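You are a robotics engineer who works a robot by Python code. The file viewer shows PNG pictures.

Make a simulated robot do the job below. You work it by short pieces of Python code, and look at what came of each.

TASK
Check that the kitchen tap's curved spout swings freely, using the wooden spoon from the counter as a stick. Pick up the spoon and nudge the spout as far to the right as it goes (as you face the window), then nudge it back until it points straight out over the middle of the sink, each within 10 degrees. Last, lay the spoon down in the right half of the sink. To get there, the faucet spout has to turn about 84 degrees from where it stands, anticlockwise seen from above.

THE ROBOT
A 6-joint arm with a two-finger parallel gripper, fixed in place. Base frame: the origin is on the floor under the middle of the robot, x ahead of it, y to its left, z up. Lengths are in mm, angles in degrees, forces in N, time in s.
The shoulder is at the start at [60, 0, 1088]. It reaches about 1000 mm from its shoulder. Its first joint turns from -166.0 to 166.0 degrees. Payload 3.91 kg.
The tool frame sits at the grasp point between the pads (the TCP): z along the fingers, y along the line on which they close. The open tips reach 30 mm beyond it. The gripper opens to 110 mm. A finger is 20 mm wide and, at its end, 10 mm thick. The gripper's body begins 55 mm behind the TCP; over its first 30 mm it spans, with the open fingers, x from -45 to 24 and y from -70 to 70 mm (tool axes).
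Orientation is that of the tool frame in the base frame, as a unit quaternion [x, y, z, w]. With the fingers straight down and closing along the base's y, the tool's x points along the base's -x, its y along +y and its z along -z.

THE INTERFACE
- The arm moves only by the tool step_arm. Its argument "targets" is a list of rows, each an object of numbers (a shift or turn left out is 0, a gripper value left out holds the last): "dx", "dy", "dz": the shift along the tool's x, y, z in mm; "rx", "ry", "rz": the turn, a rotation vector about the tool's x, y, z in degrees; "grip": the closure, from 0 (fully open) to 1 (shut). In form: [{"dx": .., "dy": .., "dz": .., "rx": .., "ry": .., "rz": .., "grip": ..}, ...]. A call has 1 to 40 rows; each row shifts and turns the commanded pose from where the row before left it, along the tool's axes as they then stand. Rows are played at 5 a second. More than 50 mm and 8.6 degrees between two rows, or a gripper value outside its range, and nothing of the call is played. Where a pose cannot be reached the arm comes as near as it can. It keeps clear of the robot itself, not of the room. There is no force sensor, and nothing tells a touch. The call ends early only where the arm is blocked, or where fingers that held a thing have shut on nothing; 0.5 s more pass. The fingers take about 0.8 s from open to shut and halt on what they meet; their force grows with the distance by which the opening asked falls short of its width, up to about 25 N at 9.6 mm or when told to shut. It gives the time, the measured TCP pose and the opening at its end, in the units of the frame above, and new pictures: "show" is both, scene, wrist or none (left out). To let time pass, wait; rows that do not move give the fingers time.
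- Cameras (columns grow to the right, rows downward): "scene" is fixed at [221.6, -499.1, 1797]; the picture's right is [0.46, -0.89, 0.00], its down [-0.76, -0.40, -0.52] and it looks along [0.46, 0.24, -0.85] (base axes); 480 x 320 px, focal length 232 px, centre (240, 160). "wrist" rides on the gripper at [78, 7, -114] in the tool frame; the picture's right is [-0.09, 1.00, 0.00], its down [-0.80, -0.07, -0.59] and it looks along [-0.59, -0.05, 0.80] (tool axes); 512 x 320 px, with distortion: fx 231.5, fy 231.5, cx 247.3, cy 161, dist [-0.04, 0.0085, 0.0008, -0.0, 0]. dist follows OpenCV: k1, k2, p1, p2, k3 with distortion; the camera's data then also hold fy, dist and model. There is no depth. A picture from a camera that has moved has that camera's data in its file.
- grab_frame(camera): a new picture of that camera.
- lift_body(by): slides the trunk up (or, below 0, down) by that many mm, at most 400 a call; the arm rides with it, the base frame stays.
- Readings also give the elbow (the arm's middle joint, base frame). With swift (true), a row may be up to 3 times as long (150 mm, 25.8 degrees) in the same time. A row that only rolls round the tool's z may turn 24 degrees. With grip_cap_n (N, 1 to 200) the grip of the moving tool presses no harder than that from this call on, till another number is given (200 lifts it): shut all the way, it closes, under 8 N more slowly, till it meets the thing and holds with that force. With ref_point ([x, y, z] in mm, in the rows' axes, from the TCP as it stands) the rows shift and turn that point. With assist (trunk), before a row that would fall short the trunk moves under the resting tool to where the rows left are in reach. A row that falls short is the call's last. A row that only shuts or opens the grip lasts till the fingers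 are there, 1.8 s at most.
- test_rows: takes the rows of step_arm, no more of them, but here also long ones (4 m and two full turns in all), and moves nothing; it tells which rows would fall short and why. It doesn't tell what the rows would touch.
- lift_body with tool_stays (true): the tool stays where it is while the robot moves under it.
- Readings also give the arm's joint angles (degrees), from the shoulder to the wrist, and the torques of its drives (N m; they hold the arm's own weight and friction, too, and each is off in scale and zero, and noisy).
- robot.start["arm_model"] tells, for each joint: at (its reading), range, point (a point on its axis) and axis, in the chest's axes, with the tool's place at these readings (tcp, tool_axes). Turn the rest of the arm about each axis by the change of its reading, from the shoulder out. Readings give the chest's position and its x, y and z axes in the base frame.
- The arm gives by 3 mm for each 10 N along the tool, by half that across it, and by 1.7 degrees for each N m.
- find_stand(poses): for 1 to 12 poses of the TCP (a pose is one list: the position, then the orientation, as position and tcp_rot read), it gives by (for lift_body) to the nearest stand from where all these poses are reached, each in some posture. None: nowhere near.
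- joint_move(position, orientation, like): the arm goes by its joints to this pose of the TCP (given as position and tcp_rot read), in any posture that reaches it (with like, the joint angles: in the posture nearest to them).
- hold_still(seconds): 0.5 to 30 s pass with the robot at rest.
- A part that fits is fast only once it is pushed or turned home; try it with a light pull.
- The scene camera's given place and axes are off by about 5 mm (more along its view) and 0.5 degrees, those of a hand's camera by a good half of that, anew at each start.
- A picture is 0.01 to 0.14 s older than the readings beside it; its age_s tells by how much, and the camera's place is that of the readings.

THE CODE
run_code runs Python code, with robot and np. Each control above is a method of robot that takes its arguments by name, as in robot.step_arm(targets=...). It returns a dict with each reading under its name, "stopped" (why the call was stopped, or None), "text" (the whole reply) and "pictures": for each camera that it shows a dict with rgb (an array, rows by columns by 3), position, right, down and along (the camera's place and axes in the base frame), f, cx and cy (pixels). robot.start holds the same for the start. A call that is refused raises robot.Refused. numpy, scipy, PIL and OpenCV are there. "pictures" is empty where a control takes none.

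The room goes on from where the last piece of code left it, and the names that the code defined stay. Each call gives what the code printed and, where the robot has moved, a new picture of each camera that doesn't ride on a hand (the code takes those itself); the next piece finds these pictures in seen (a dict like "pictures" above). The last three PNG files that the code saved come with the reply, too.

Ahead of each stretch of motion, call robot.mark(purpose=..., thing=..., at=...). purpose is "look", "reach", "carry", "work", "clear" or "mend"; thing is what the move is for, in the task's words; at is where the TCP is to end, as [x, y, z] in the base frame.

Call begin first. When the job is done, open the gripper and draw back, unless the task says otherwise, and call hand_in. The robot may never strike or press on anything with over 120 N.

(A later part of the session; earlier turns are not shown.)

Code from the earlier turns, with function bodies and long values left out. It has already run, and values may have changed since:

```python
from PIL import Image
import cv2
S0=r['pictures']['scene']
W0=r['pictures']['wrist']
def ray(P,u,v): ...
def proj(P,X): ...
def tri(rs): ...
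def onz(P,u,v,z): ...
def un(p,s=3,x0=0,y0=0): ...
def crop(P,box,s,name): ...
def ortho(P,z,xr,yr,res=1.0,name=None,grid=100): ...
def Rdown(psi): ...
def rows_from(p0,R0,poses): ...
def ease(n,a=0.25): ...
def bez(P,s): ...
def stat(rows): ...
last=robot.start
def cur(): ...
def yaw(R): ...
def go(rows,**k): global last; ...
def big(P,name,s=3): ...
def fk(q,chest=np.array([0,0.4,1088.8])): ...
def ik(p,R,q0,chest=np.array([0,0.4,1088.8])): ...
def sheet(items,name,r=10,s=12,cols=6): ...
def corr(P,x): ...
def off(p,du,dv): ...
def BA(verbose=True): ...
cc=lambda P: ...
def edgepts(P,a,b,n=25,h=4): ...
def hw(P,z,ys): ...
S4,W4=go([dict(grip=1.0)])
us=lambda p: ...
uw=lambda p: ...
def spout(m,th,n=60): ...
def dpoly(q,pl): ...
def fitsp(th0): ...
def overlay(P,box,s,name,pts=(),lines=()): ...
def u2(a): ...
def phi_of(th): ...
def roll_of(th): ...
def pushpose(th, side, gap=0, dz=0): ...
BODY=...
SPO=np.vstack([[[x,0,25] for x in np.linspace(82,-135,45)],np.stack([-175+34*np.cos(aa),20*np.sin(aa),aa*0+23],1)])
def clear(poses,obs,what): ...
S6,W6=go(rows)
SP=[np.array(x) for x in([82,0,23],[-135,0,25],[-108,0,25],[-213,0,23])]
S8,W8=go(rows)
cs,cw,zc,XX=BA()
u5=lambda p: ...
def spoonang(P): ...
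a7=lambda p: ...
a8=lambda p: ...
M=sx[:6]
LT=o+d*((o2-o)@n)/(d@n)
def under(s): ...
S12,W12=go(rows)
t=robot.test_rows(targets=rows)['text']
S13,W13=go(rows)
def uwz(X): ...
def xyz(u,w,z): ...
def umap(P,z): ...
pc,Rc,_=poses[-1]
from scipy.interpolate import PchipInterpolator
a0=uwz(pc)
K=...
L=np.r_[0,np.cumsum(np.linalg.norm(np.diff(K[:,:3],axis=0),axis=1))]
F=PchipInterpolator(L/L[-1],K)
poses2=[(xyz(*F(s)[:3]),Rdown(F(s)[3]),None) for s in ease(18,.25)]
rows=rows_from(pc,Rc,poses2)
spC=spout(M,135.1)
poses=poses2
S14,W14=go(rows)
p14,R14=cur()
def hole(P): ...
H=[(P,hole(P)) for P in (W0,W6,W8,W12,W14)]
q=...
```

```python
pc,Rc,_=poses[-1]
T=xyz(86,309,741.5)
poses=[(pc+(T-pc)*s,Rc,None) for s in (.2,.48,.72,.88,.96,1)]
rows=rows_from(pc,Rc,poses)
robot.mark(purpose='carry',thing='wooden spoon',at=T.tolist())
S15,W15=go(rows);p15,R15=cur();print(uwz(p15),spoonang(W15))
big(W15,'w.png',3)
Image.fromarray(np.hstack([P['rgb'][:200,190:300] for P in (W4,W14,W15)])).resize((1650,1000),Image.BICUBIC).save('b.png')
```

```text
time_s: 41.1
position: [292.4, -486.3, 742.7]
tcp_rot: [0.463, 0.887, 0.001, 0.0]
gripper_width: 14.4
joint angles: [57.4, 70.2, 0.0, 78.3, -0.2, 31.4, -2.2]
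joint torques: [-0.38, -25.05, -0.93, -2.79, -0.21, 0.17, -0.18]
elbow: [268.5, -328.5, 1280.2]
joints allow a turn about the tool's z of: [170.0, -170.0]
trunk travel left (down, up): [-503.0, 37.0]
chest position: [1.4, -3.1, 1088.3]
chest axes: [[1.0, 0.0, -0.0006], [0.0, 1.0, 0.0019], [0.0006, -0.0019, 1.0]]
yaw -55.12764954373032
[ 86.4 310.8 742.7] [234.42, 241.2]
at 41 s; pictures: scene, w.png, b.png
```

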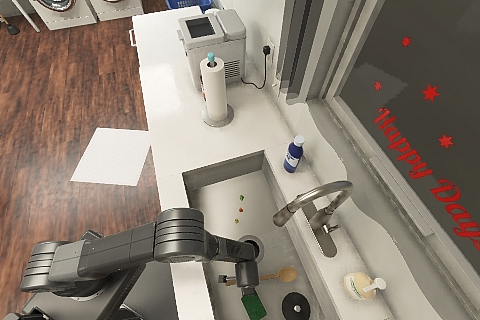

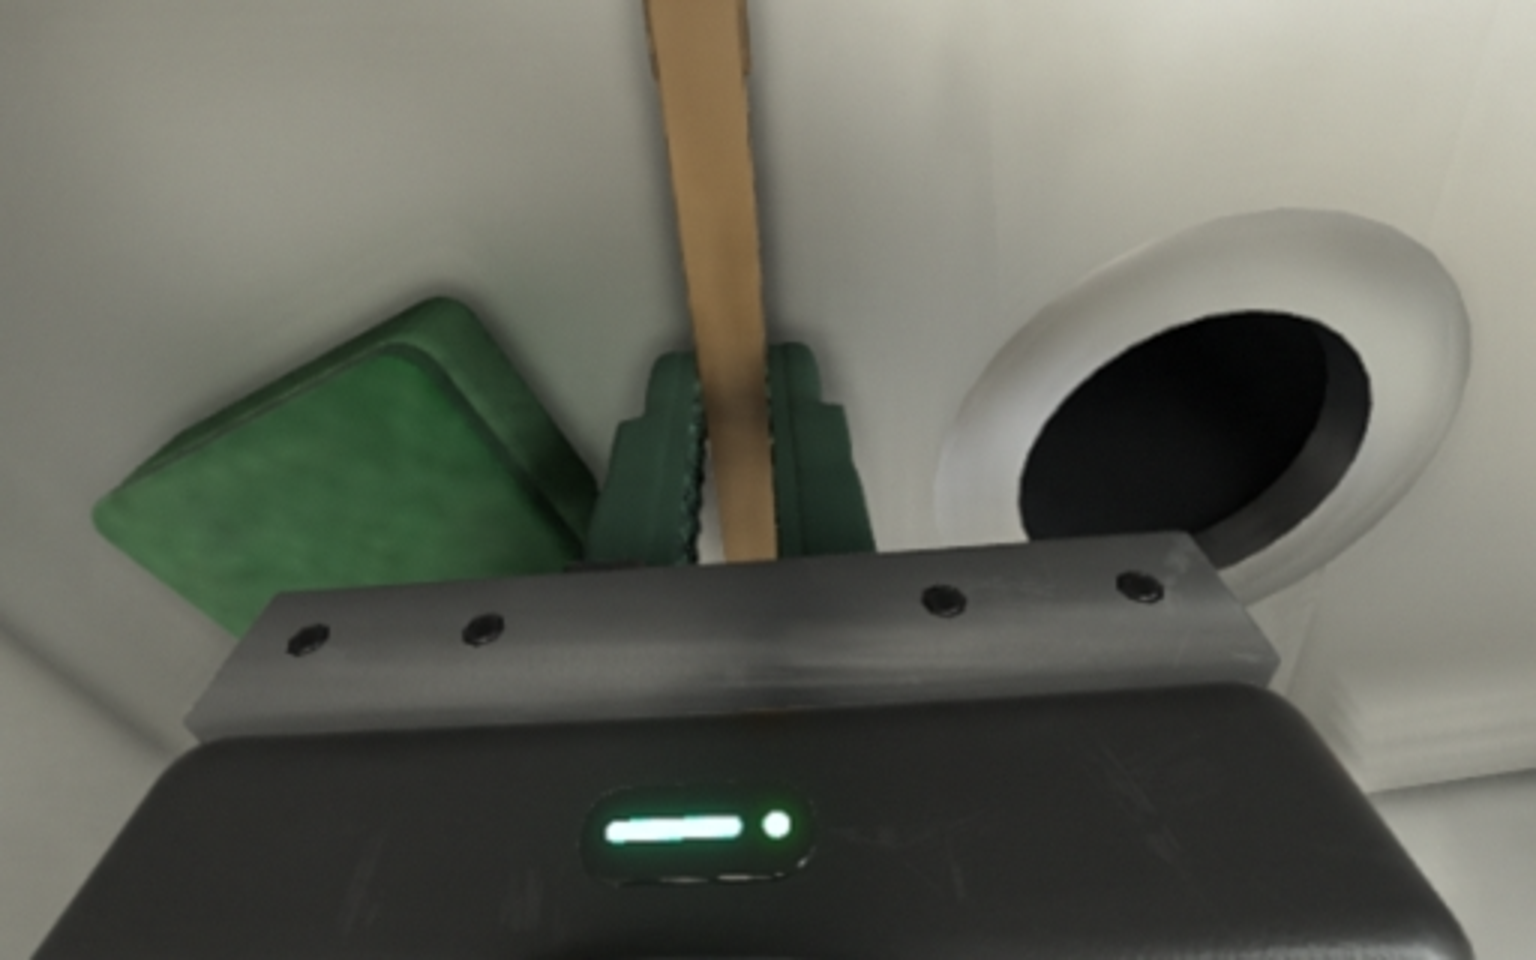

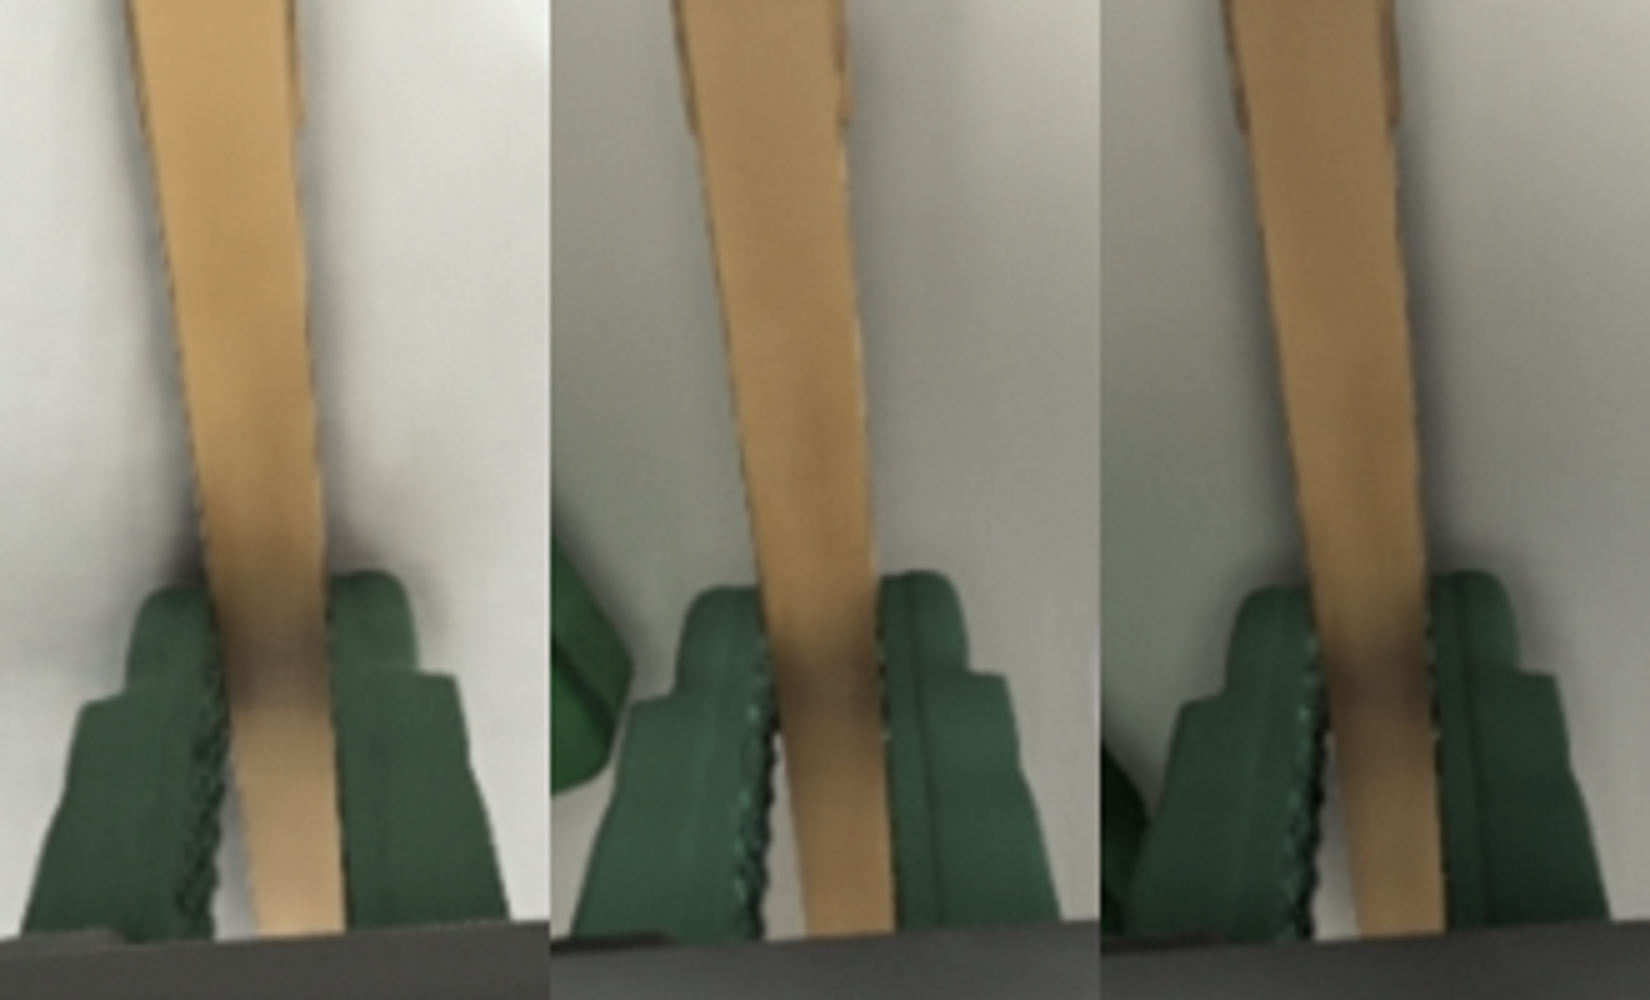

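```python
pc,Rc,_=poses[-1]
K=np.array([[86,309,741.5],[86,310,820],[82,330,930],[45,375,1040],[-20,410,1110]])
L=np.r_[0,np.cumsum(np.linalg.norm(np.diff(K,axis=0),axis=1))];F=PchipInterpolator(L/L[-1],K)
poses=[(pc,Rc,0.69)]+[(xyz(*F(s)),Rc,0.69*float(np.clip((960-F(s)[2])/160,0,1))) for s in ease(14,.25)]
rows=rows_from(pc,Rc,poses);rows[0]=dict(grip=0.69);stat(rows)
t=robot.test_rows(targets=rows)['text'];print(t,clear(poses,spC,BODY));assert 'every row' in t
robot.mark(purpose='clear',thing='wooden spoon',at=poses[-1][0].tolist())
S16,W16=go(rows)
overlay(S16,(160,110,400,320),5,'a.png',[],[(spC,(0,255,0)),(spout(M,125.1),(255,0,0)),(spout(M,145.1),(255,0,0)),(np.array([xyz(-20,63,708),xyz(-20,443,708)]),(0,0,255))]);big(W16,'w.png',3)
Image.fromarray(np.hstack([S0['rgb'],S16['rgb']])).resize((1920,640),Image.BICUBIC).save('b.png')
```

```text
Traceback (most recent call last):
  File "code34", line 6, in <module>
    rows=rows_from(pc,Rc,poses);rows[0]=dict(grip=0.69);stat(rows)
                                                        ~~~~^^^^^^
  File "code4", line 17, in stat
    def stat(rows): print(len(rows),'rows max',max(np.linalg.norm([r['dx'],r['dy'],r['dz']]) for r in rows),max(np.linalg.norm([r['rx'],r['ry'],r['rz']]) for r in rows))
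                                               ~~~^^^^^^^^^^^^^^^^^^^^^^^^^^^^^^^^^^^^^^^^^^^^^^^^^^^^^^^^^
  File "code4", line 17, in <genexpr>
    def stat(rows): print(len(rows),'rows max',max(np.linalg.norm([r['dx'],r['dy'],r['dz']]) for r in rows),max(np.linalg.norm([r['rx'],r['ry'],r['rz']]) for r in rows))
                                                                   ~^^^^^^
KeyError: 'dx'
at 41 s; pictures: none, as the robot has not moved
```

```python
stat(rows[1:])
t=robot.test_rows(targets=rows)['text'];print(t,clear(poses,spC,BODY));assert 'every row' in t
robot.mark(purpose='clear',thing='wooden spoon',at=poses[-1][0].tolist())
S16,W16=go(rows)
overlay(S16,(160,110,400,320),5,'a.png',[],[(spC,(0,255,0)),(spout(M,125.1),(255,0,0)),(spout(M,145.1),(255,0,0)),(np.array([xyz(-20,63,708),xyz(-20,443,708)]),(0,0,255))]);big(W16,'w.png',3)
Image.fromarray(np.hstack([S0['rgb'],S16['rgb']])).resize((1920,640),Image.BICUBIC).save('b.png')
```

```text
14 rows max 40.52950066494719 0.0
every row is in reach 88.22001797371783
time_s: 45.0
position: [295.8, -338.8, 1110.4]
tcp_rot: [0.463, 0.887, 0.001, 0.0]
gripper_width: 109.9
joint angles: [46.0, 19.9, 0.0, 94.5, -0.1, 65.5, 9.1]
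joint torques: [-0.01, -13.43, -1.16, -7.25, -0.67, 0.12, -0.18]
elbow: [131.5, -71.0, 1508.9]
joints allow a turn about the tool's z of: [160.0, -180.0]
trunk travel left (down, up): [-503.0, 37.0]
chest position: [0.2, -0.2, 1087.7]
chest axes: [[1.0, 0.0, -0.0003], [0.0, 1.0, 0.0009], [0.0003, -0.0009, 1.0]]
yaw -55.12764954373032
at 45 s; pictures: scene, a.png, w.png, b.png
```

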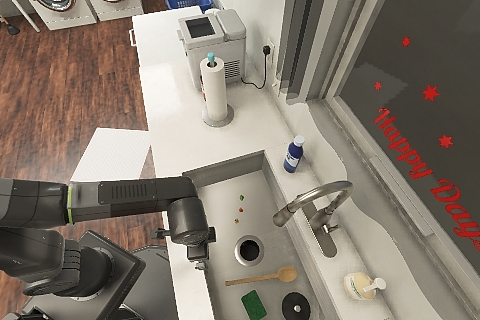

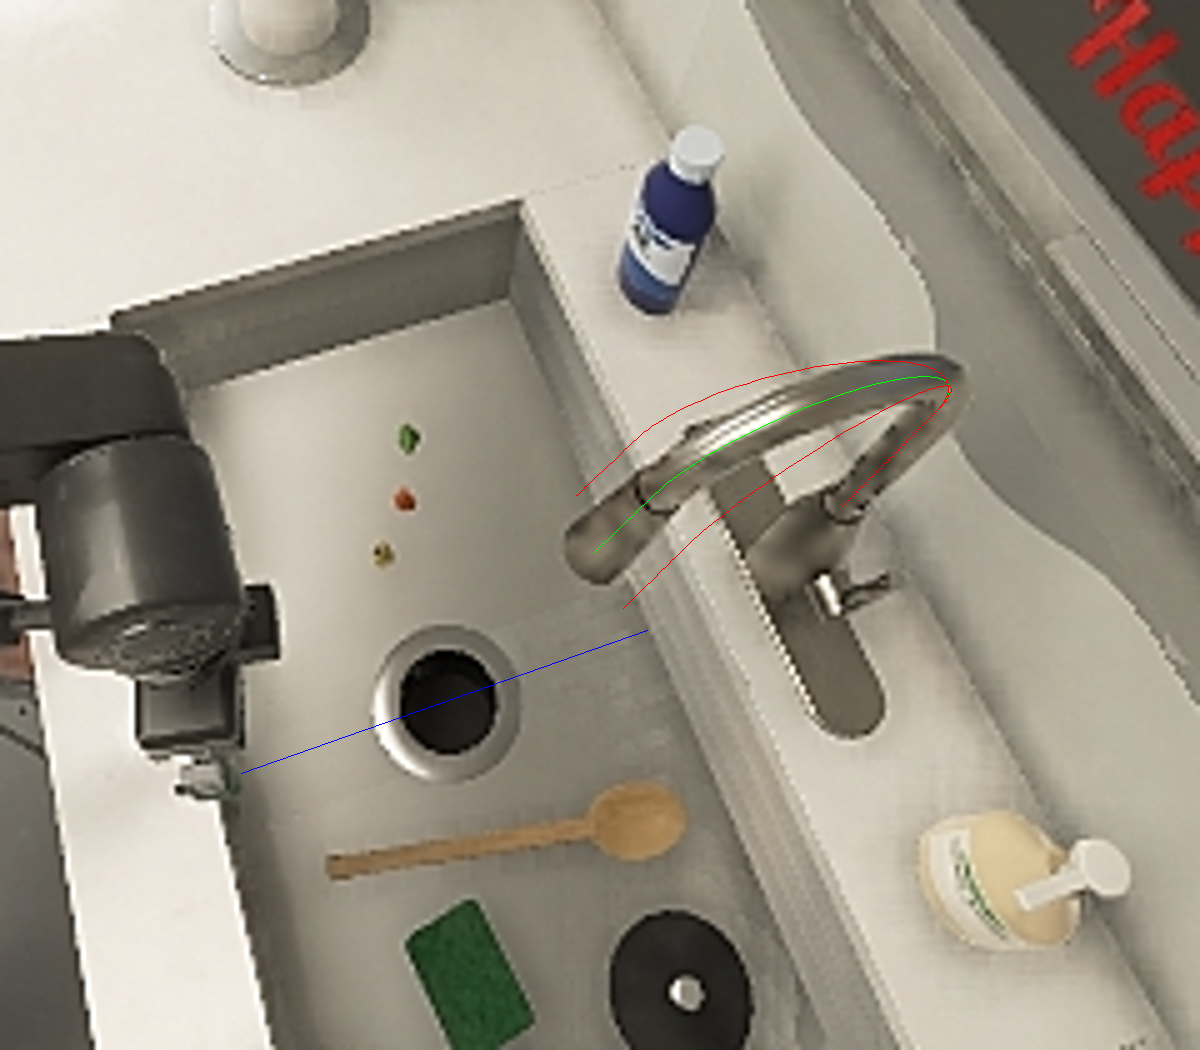

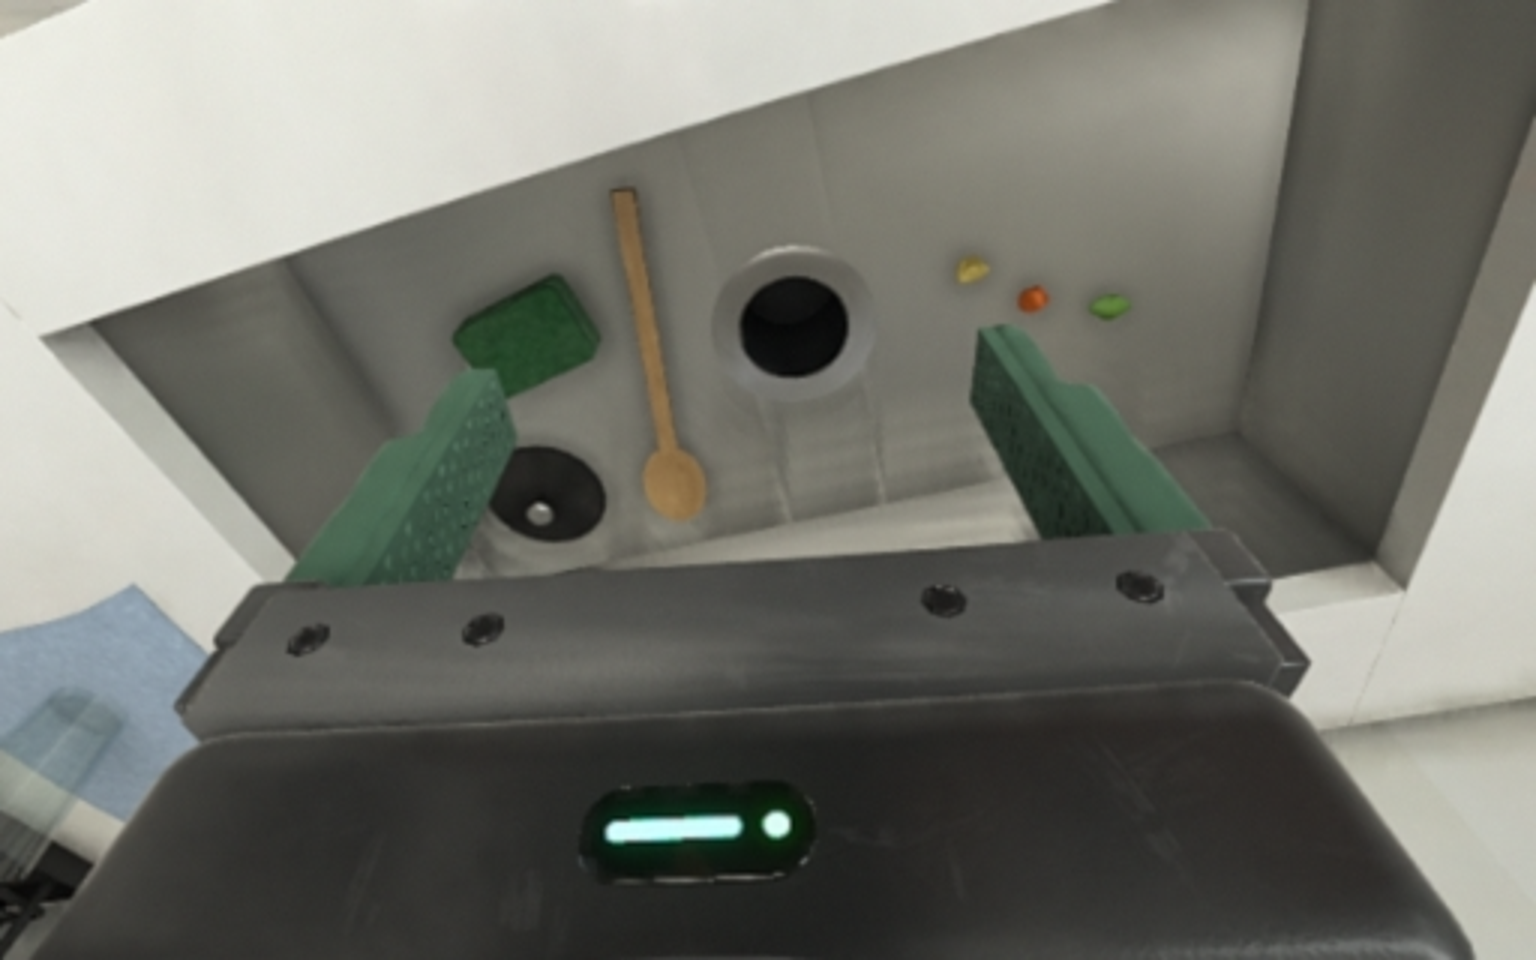

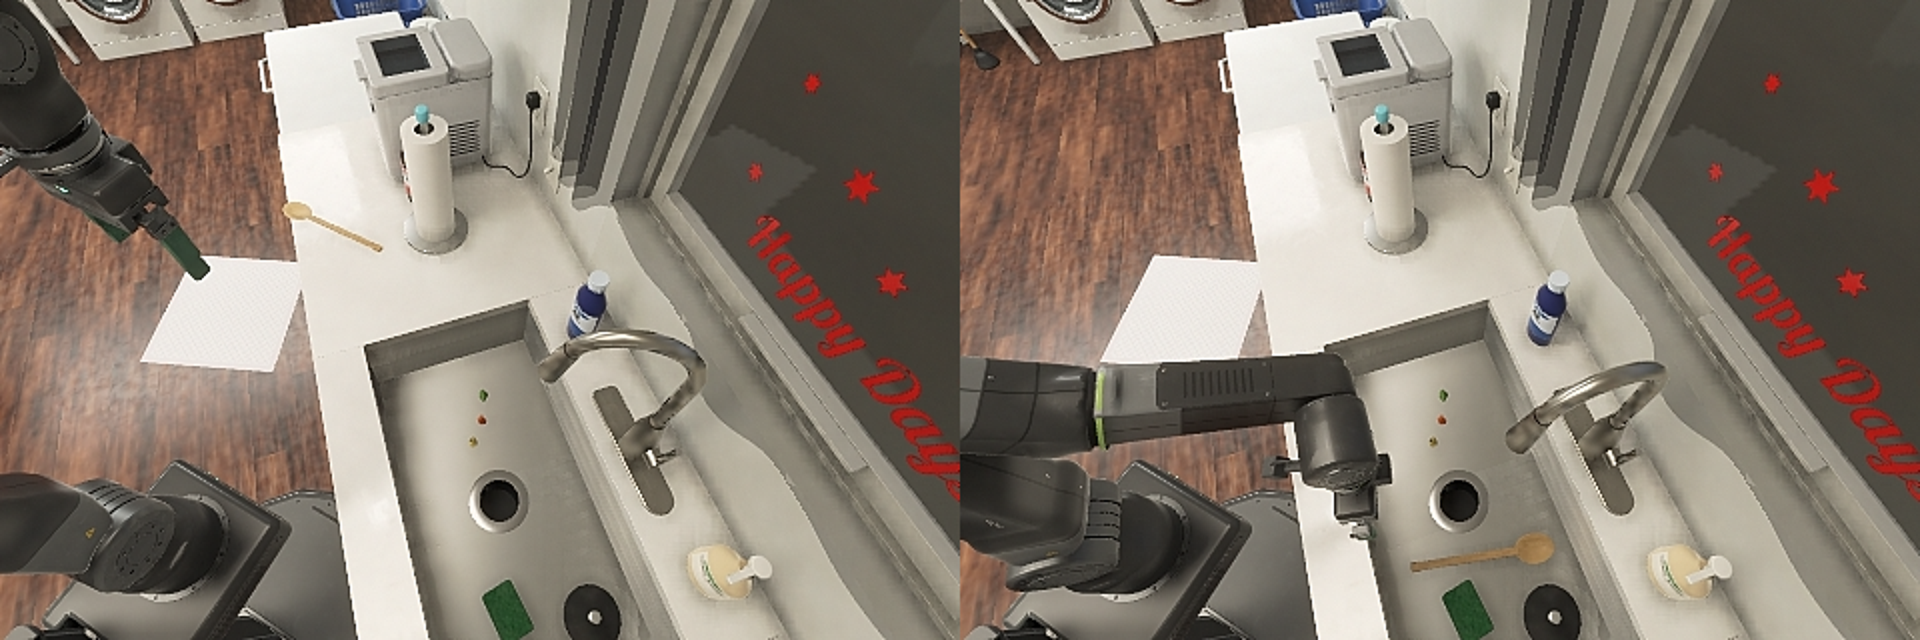

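Request:
hand_in()

```text
Handed in.
```

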